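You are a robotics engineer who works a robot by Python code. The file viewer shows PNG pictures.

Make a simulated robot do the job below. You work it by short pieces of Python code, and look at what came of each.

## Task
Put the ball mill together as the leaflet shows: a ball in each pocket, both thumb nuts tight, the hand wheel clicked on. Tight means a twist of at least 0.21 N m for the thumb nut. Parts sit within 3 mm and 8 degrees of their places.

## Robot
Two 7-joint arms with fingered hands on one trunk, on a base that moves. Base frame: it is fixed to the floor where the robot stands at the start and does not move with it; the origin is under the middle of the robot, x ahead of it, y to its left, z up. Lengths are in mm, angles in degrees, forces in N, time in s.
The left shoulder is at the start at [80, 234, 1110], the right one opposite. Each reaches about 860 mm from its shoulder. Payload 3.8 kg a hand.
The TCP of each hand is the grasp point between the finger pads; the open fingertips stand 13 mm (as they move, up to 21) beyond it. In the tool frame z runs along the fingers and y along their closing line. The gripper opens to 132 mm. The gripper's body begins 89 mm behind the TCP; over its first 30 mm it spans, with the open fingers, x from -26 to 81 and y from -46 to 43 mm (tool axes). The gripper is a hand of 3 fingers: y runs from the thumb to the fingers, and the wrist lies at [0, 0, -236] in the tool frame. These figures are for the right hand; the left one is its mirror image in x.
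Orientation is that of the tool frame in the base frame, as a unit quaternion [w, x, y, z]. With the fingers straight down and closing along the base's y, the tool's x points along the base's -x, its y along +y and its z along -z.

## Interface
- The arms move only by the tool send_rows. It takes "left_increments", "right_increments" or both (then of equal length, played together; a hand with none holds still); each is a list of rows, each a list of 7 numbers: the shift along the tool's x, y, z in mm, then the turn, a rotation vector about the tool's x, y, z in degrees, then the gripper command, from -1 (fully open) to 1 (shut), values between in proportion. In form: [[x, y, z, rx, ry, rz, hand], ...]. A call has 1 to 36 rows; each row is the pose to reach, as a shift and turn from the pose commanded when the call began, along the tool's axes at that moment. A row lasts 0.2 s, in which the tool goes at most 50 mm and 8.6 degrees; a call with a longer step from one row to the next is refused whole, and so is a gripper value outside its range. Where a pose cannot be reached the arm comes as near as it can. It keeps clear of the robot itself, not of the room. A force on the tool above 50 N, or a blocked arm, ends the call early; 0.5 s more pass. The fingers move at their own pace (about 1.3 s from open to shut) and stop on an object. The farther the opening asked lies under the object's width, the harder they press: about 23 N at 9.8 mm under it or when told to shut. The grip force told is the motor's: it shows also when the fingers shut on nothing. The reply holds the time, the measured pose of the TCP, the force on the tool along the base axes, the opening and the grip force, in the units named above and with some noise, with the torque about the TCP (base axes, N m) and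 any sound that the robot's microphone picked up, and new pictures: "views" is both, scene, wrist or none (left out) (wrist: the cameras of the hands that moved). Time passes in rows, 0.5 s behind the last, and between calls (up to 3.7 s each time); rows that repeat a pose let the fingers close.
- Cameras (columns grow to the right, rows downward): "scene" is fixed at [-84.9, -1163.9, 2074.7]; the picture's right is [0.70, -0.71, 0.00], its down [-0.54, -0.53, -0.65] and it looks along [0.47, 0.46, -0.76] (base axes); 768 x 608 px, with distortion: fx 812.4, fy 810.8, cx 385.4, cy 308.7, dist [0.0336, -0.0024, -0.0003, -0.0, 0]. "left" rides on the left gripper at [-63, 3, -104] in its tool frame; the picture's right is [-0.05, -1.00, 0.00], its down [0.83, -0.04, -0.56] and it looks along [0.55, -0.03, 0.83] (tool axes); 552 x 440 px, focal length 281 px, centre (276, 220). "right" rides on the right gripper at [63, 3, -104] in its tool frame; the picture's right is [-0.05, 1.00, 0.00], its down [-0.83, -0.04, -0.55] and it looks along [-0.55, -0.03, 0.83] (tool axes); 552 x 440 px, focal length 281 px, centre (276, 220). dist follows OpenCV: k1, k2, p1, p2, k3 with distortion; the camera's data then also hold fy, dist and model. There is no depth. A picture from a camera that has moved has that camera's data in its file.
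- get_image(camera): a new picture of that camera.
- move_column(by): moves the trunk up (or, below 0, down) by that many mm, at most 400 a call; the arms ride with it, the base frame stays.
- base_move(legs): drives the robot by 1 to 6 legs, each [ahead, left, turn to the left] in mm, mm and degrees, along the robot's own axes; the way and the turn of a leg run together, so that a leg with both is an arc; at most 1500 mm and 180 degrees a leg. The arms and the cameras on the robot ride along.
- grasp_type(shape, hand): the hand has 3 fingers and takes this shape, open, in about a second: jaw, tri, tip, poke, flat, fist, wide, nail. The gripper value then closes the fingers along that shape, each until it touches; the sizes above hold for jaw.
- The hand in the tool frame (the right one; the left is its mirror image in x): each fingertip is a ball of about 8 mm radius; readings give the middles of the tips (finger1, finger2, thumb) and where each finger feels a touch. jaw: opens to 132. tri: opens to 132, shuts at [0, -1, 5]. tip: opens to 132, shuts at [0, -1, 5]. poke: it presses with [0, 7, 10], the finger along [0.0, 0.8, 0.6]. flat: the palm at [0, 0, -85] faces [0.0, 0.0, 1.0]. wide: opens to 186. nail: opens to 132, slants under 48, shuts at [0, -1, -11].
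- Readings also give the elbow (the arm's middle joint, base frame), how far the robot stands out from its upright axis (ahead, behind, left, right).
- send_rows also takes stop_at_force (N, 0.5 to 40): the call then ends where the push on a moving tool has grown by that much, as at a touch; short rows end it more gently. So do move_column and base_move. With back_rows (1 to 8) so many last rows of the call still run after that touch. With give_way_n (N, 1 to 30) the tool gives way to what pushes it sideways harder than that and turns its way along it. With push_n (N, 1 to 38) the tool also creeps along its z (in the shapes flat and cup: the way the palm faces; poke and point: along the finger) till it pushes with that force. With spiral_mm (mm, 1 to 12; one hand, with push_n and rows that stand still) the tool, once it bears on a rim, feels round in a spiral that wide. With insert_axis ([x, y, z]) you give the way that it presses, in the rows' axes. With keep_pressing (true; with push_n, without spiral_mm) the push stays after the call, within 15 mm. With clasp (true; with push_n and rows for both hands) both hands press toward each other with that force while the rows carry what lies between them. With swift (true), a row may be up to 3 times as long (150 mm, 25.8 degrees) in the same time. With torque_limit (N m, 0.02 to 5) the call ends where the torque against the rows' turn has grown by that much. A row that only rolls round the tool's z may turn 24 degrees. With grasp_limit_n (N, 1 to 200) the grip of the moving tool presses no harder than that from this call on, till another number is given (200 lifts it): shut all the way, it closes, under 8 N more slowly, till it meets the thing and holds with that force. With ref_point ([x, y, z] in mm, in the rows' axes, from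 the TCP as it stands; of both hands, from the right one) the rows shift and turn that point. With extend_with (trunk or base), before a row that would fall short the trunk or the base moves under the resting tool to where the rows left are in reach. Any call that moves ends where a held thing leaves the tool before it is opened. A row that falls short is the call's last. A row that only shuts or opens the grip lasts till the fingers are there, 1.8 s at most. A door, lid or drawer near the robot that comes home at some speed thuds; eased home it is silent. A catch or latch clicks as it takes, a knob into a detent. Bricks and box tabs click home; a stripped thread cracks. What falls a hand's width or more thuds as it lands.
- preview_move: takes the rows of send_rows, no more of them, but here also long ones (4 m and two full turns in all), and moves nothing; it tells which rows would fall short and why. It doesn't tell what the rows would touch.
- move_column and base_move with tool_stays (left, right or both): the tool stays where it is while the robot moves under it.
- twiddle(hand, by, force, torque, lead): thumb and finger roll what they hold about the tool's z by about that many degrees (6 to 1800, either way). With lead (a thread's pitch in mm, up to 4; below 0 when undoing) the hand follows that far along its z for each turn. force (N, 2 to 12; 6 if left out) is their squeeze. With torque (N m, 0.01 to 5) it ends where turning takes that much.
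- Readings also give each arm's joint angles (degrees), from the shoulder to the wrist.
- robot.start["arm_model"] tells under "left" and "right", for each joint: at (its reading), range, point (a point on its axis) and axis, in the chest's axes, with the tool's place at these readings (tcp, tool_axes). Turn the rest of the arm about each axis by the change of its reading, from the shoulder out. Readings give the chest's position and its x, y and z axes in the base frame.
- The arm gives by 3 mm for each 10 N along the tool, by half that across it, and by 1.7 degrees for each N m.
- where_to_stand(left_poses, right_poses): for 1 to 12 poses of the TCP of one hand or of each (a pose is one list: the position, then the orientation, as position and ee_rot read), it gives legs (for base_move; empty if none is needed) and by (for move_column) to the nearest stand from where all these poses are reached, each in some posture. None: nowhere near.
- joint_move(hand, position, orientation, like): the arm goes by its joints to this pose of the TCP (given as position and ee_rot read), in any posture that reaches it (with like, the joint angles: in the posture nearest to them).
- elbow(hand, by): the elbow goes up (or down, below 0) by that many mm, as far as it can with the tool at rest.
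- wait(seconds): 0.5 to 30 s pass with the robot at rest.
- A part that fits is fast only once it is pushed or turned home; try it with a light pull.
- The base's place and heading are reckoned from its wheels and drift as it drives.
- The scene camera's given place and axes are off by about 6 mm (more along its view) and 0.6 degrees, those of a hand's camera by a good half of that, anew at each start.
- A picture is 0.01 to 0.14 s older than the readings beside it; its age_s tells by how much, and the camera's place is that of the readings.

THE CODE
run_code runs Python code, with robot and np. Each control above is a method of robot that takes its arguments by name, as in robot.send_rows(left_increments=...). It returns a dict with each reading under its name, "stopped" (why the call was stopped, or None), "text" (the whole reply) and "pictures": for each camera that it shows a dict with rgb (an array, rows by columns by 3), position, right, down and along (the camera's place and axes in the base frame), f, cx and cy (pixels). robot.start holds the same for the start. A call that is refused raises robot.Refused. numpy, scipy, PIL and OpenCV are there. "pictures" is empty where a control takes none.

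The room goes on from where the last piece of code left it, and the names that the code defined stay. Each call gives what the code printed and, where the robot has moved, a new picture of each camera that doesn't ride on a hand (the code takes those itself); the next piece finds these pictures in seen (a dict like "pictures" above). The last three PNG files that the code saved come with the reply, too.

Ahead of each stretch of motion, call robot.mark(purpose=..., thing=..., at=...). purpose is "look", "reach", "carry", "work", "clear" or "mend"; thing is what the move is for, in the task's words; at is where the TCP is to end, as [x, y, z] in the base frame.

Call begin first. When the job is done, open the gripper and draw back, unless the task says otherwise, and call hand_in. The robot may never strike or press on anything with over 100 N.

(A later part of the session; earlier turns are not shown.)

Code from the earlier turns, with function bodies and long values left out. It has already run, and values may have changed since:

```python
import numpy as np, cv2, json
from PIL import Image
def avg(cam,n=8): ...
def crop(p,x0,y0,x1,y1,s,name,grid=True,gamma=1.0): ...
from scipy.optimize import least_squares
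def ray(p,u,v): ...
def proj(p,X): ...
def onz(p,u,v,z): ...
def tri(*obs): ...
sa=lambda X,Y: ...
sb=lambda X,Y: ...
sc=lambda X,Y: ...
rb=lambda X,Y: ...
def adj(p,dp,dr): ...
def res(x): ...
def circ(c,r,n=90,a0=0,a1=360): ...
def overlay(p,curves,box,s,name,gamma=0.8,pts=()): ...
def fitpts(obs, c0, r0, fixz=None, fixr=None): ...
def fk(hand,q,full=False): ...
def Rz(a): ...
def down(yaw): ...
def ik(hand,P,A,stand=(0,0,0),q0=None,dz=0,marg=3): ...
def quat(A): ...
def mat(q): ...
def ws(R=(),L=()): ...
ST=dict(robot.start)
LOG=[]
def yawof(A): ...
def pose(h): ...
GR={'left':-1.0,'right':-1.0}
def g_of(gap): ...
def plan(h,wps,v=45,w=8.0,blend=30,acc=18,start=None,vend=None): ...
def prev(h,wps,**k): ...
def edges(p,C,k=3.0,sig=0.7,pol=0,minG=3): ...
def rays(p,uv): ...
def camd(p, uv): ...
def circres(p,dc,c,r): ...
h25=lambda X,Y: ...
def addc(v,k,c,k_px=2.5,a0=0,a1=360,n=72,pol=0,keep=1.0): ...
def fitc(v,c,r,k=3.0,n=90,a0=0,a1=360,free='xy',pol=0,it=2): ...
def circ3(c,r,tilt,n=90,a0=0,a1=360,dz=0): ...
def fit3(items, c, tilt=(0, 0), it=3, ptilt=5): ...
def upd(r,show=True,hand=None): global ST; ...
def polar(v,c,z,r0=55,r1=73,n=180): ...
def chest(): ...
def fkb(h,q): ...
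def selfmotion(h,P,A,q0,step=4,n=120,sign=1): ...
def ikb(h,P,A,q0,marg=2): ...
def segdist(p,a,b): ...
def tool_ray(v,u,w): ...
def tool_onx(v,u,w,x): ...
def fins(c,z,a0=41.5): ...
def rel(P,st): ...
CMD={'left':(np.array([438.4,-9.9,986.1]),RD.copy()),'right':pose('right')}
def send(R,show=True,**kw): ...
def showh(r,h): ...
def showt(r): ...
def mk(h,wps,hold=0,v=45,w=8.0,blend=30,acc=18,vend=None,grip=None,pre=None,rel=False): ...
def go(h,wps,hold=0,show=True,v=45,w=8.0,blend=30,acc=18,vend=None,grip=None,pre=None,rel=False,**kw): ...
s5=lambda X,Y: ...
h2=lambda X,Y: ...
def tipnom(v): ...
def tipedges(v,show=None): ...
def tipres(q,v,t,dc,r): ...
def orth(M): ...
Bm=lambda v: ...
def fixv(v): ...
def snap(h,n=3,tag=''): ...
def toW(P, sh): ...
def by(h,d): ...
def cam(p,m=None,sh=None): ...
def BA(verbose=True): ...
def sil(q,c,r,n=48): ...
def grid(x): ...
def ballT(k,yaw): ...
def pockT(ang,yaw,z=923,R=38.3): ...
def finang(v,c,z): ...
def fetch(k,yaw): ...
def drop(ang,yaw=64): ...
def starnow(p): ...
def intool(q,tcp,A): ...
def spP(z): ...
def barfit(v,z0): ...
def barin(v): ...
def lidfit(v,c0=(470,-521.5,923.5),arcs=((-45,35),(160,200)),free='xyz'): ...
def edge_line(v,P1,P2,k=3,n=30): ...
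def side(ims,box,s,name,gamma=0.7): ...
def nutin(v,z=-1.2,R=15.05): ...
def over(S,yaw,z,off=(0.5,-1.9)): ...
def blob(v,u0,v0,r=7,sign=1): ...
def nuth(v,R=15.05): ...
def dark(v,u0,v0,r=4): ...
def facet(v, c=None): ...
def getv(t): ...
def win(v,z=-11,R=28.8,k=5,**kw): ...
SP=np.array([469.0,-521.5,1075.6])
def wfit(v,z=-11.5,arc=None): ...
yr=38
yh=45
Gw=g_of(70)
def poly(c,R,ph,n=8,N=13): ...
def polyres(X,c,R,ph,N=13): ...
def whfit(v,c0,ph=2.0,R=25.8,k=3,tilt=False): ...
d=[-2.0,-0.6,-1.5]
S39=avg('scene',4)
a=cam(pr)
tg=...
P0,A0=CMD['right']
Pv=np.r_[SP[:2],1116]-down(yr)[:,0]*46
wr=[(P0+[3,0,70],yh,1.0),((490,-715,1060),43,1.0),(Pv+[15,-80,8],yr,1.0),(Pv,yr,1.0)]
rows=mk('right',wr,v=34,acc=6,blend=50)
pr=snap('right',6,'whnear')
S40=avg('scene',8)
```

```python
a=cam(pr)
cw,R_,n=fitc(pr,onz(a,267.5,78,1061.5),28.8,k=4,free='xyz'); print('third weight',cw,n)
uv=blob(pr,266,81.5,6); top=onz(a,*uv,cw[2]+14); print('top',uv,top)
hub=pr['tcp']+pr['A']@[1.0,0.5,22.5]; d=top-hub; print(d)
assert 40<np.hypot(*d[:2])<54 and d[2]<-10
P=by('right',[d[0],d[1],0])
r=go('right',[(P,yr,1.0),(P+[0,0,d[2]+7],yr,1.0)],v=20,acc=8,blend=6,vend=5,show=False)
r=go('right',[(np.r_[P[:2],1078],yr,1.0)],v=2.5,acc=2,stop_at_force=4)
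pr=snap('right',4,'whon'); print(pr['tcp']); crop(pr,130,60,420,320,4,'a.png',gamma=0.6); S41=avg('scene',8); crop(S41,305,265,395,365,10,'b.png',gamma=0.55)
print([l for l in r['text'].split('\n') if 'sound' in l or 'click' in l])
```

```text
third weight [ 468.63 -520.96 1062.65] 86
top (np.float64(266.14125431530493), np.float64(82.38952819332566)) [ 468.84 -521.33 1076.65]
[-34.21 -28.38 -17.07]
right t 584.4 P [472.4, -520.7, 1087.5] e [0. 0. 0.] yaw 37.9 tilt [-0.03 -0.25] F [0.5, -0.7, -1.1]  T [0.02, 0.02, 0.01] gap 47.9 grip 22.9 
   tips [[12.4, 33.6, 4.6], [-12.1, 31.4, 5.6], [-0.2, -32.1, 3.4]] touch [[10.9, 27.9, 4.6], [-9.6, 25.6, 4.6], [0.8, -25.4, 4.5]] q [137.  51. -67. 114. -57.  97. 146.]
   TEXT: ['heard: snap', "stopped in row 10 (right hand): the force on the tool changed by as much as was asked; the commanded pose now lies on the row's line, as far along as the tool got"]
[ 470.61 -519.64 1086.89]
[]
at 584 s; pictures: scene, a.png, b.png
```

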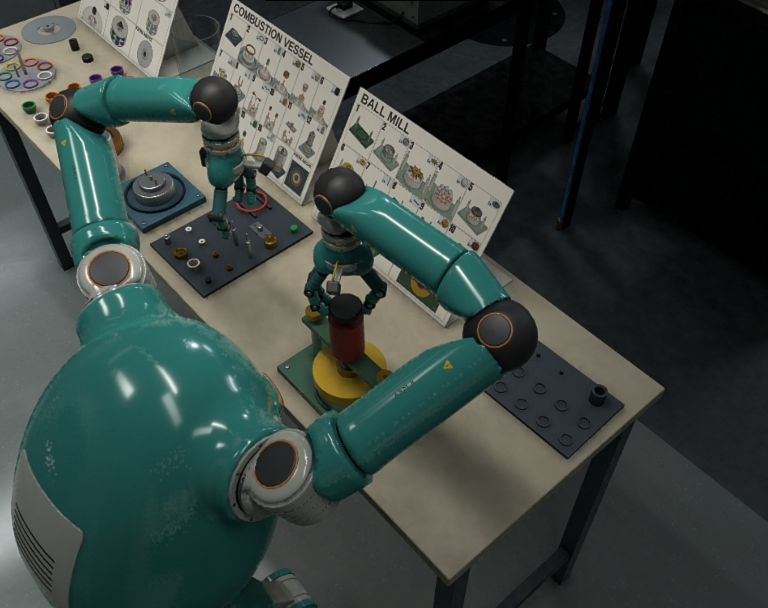

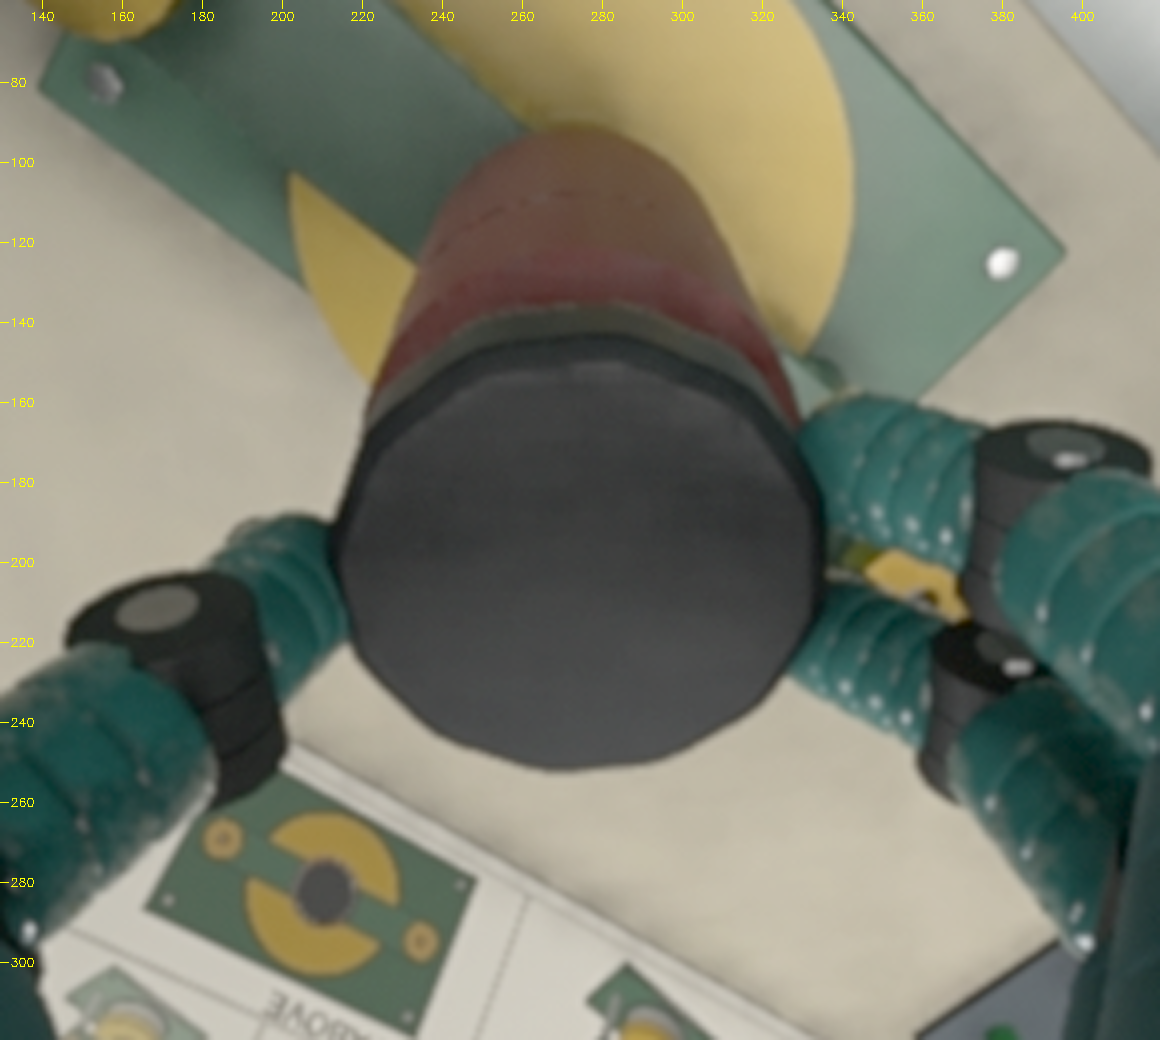

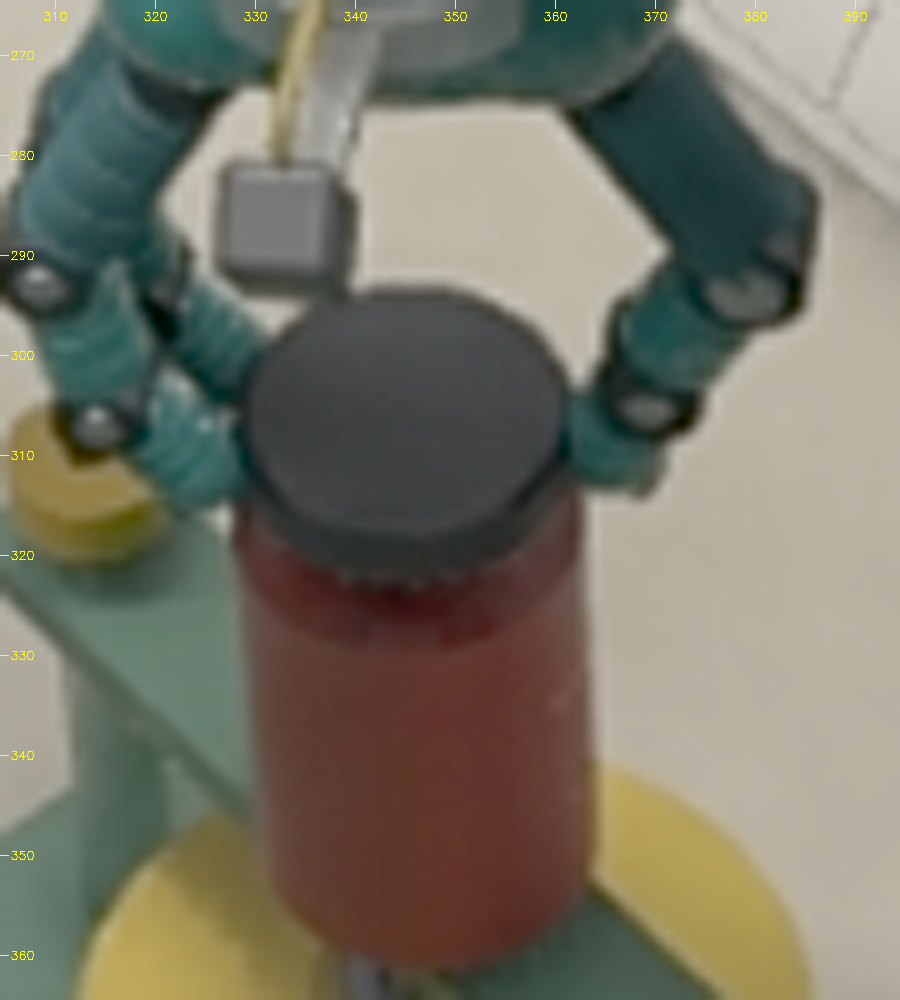

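```python
print([(l['time'],ln) for l in LOG for ln in l['text'].split('\n') if 'heard' in ln])
robot.mark(purpose='work',thing='hand wheel',at=[471,-520,1086])
z0=ST['right_position'][2]
r=send({'right':[[0,0,1.2,0,0,0,1.0],[0,0,2.4,0,0,0,1.0],[0,0,3.6,0,0,0,1.0],[0,0,3.6,0,0,0,1.0],[0,0,3.6,0,0,0,1.0]]},stop_at_force=15)
Sa=avg('scene',6); pa=snap('right',2,'whpress')
r=send({'right':[[0,0,-1.8,0,0,0,1.0],[0,0,-3.6,0,0,0,1.0],[0,0,-4.3,0,0,0,1.0],[0,0,-4.8,0,0,0,1.0],[0,0,-4.8,0,0,0,1.0],[0,0,-4.8,0,0,0,1.0]]})
Sb=avg('scene',6); pb=snap('right',2,'whpull')
side([S41,Sa,Sb],(320,285,370,340),9,'a.png',gamma=0.55)
```

```text
[(584.4, 'heard: snap')]
right t 585.5 P [471.9, -520.7, 1087.1] e [-0.5  0.   3.2] yaw 37.9 tilt [ 0.04 -0.11] F [0.2, 0.6, 4.3] [0.59, -0.17, 4.68] T [0.0, 0.03, 0.0] gap 47.9 grip 22.9 
   tips [[12.4, 33.6, 4.6], [-12.1, 31.4, 5.6], [-0.2, -32.1, 3.4]] touch [[10.4, 28.1, 5.2], [-9.4, 25.9, 4.1], [0.4, -25.5, 4.2]] q [137.  51. -67. 114. -57.  97. 146.]
right t 586.8 P [472.1, -521.7, 1087.6] e [-0.3 -1.  -1.1] yaw 37.9 tilt [-0.03 -0.25] F [0.4, 0.0, -5.2] [-0.04, 0.3, -5.38] T [-0.02, 0.04, -0.02] gap 47.9 grip 22.6 
   tips [[12.4, 33.6, 4.6], [-12.1, 31.4, 5.6], [-0.2, -32.1, 3.4]] touch [[10.7, 28.4, 5.0], [-10.4, 26.4, 5.1], [0.7, -26.2, 3.7]] q [137.  51. -67. 114. -57.  97. 146.]
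at 587 s; pictures: scene, t.png, a.png
```

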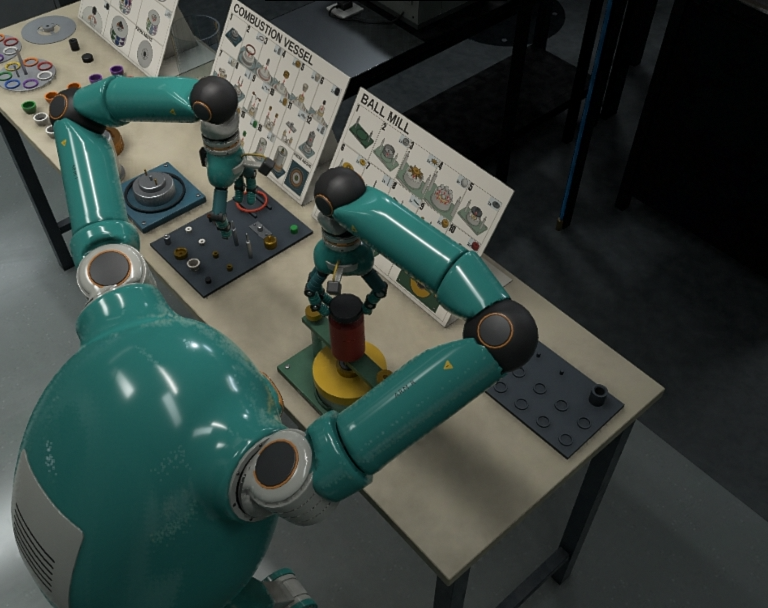

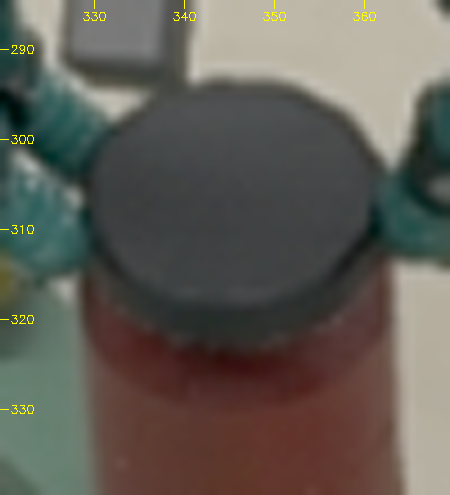

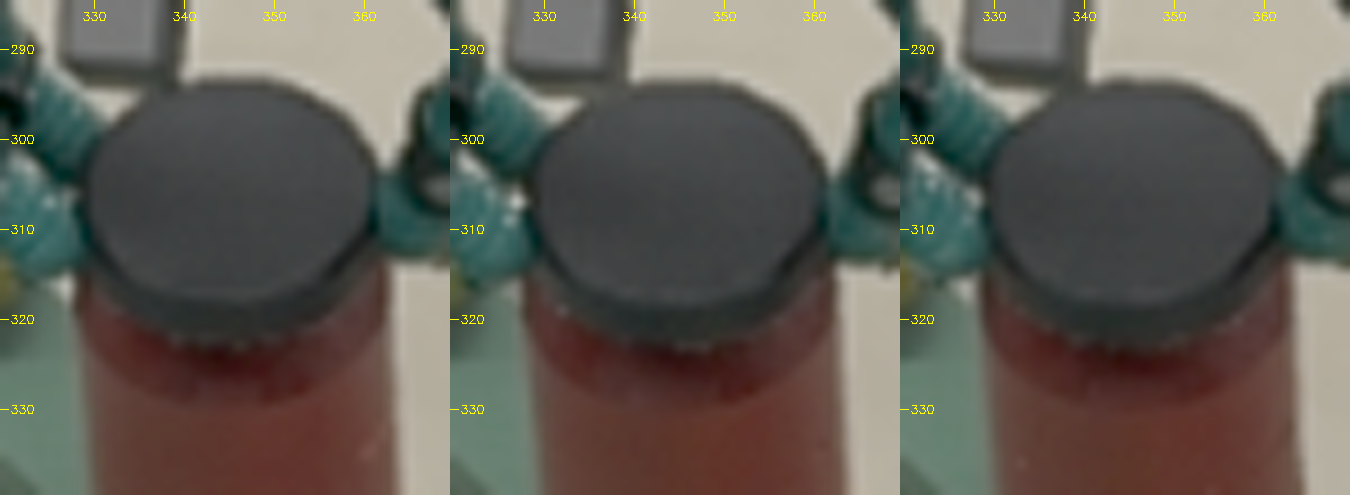

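```python
robot.mark(purpose='clear',thing='hand wheel',at=[560,-720,1130])
Go=g_of(85)
r=send({'right':[[0,0,1.7,0,0,0,1.0],[0,0,1.7,0,0,0,Go]]},show=False)
P0,A0=CMD['right']
r=go('right',[(P0+[0,0,55],yr,Go),((560,-720,1135),60,Go)],acc=12,blend=25)
pr=snap('right',6,'final'); crop(pr,0,0,552,440,2,'a.png',gamma=0.7)
SF=avg('scene',10); crop(SF,270,280,440,460,6,'b.png',gamma=0.7)
print([(l['time'],ln) for l in LOG for ln in l['text'].split('\n') if 'heard' in ln])
```

```text
right t 590.8 P [560.0, -721.4, 1133.8] e [ 0.  -1.4 -1.2] yaw 60.0 tilt [0.08 0.31] F [0.3, 0.2, 0.1]  T [0.01, 0.0, 0.03] gap 83.0 grip 0.1 
   tips [[11.2, 49.9, 5.1], [-11.9, 49.6, 5.2], [0.2, -51.0, 4.2]] touch None q [135.  78. -72. 102. -60. 110.  86.]
[(584.4, 'heard: snap')]
at 591 s; pictures: scene, a.png, b.png
```

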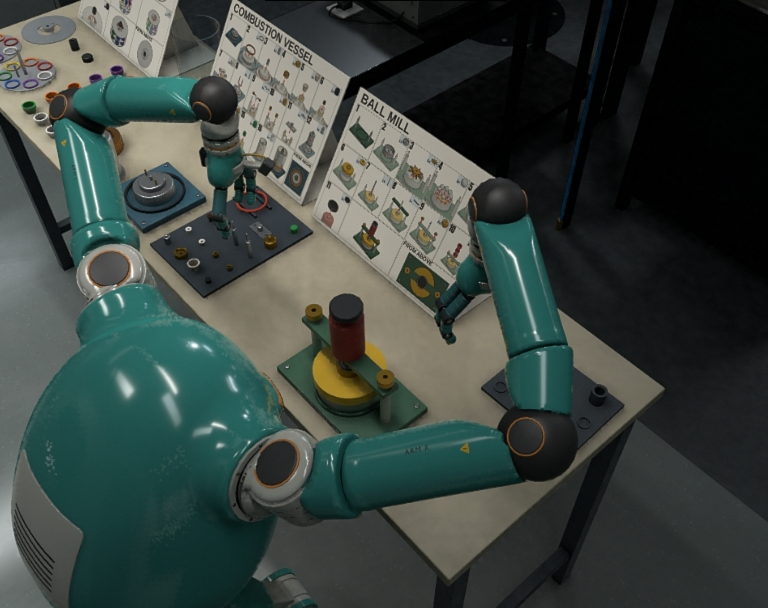

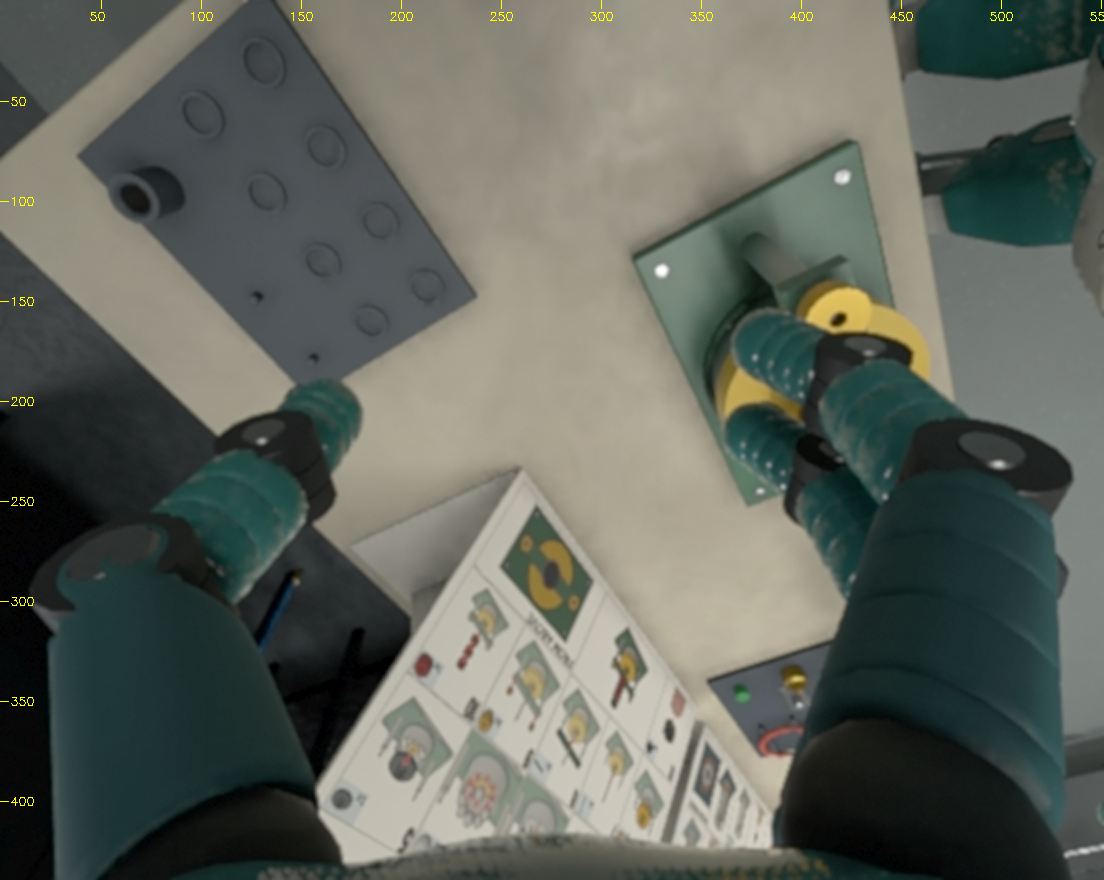

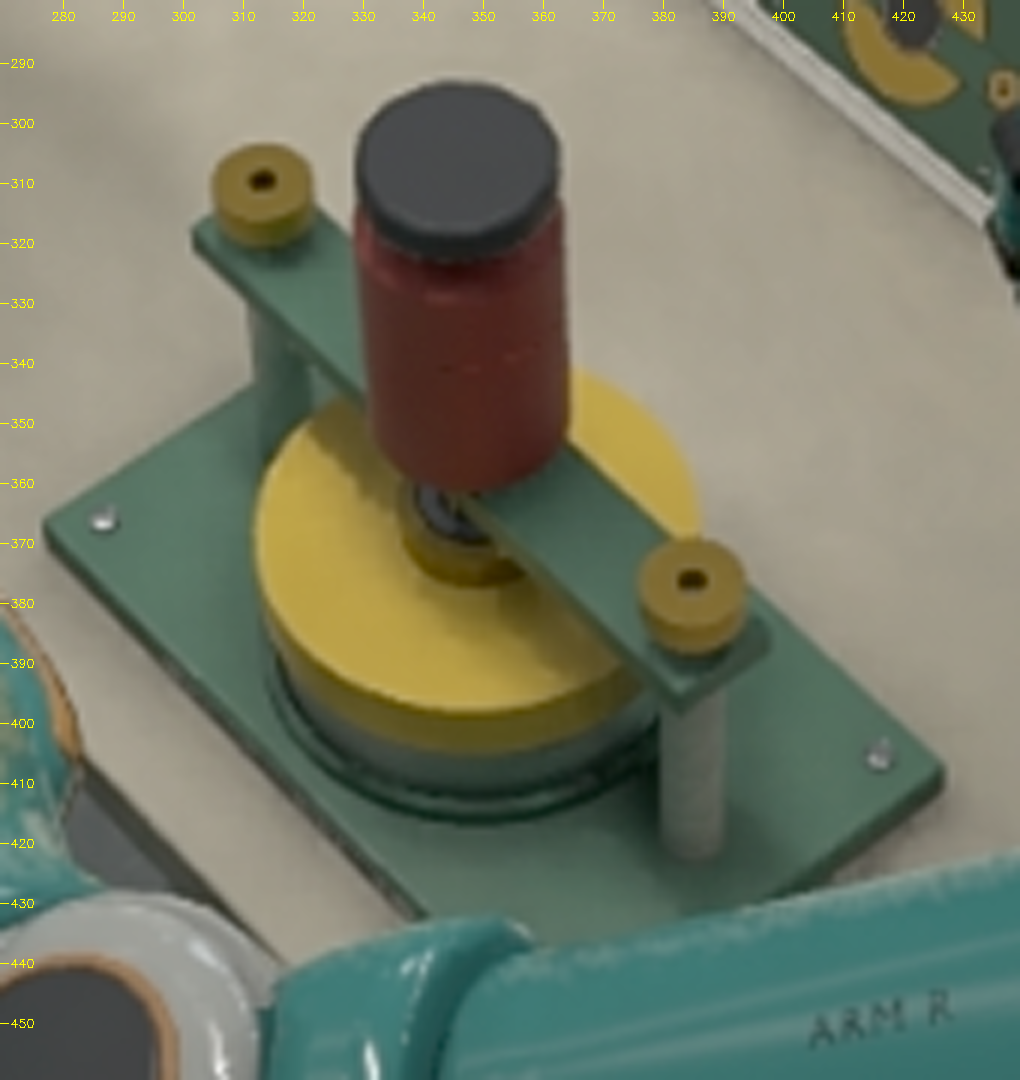

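```python
s=cam(SF)
nL=onz(s,*dark(SF,313,309.6,3),992.0); nR=onz(s,*dark(SF,384.7,376.1,3),992.0); mid=(nL+nR)/2
print('nuts',nL,nR,'mid',mid,np.linalg.norm(nL-nR))
print('lid',fitc(SF,(469.5,-518,923),64.7,free='xy',a0=130,a1=240))
for z in (1086,1087.5,1089): print('wheel',z,fitc(SF,(470,-517,z-1.5),27.3,free='xy',a0=-45,a1=135,k=2))
v=getv('whnear'); a=cam(v)
print('hand view: top weight',fitc(v,(468.6,-521,1062.6),28.8,free='xyz')[0],'lid',fit3([(v,64.7,0,-60,-40,3),(v,64.7,0,110,150,3)],np.array([469.5,-521.5,923.]),ptilt=0.01)[0][:3])
im0=robot.start['pictures']['scene']['rgb']
Image.fromarray(np.concatenate([cv2.resize(im0[0:330,0:400],None,fx=2,fy=2,interpolation=cv2.INTER_CUBIC),cv2.resize(SF['rgb'][0:330,0:400],None,fx=2,fy=2,interpolation=cv2.INTER_CUBIC)],1)).save('a.png')
pl=snap('left',4,'finalL'); crop(pl,0,0,552,440,2,'b.png')
```

```text
nuts [ 477.95 -421.8   992.  ] [ 464.7 -611.7  992. ] mid [ 471.33 -516.75  992.  ] 190.36120472199244
lid (array([ 469.24, -518.42,  923.  ]), 64.7, 90)
wheel 1086 (array([ 471.8 , -515.65, 1084.5 ]), 27.3, 90)
wheel 1087.5 (array([ 470.92, -516.67, 1086.  ]), 27.3, 90)
wheel 1089 (array([ 470.04, -517.69, 1087.5 ]), 27.3, 90)
hand view: top weight [ 468.63 -520.95 1062.65] lid [ 470.63 -521.63  925.16]
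at 591 s; pictures: a.png, b.png
```

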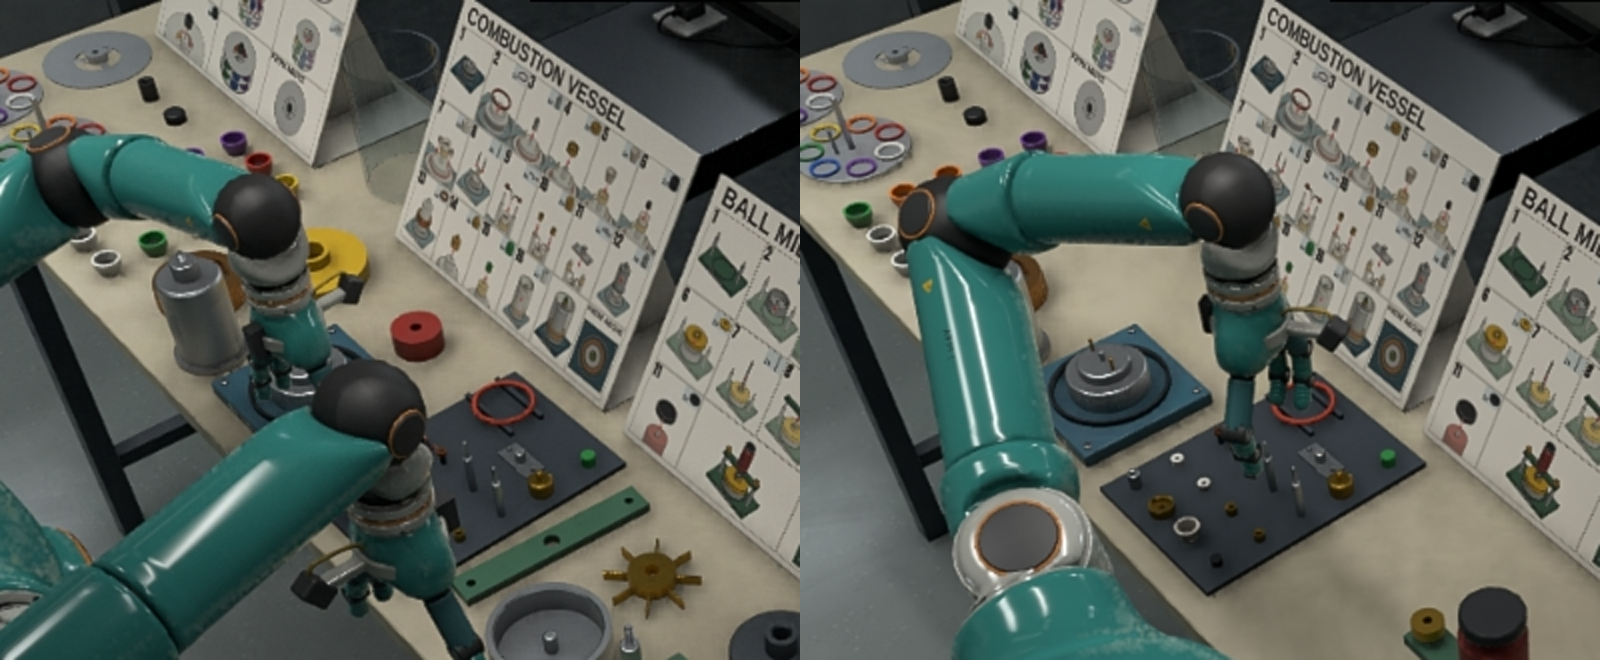

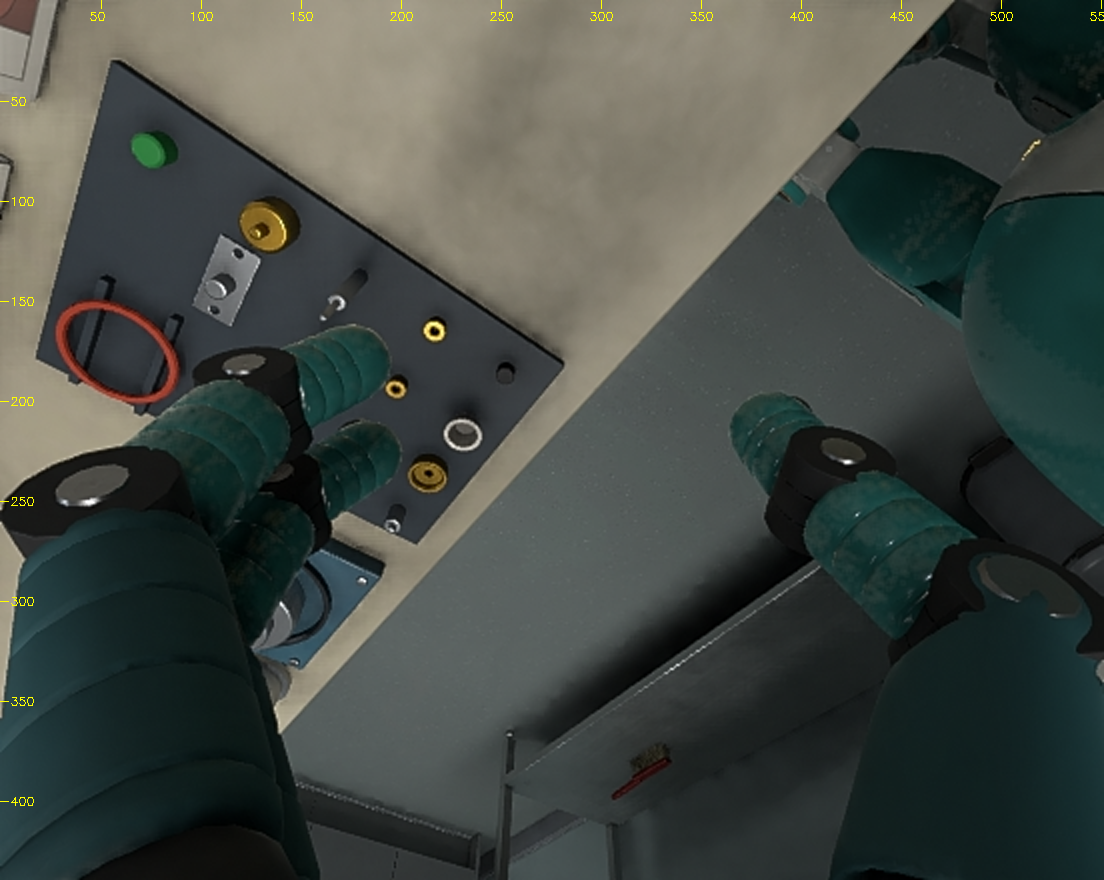

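Request:
hand_in()

```text
Handed in.
```

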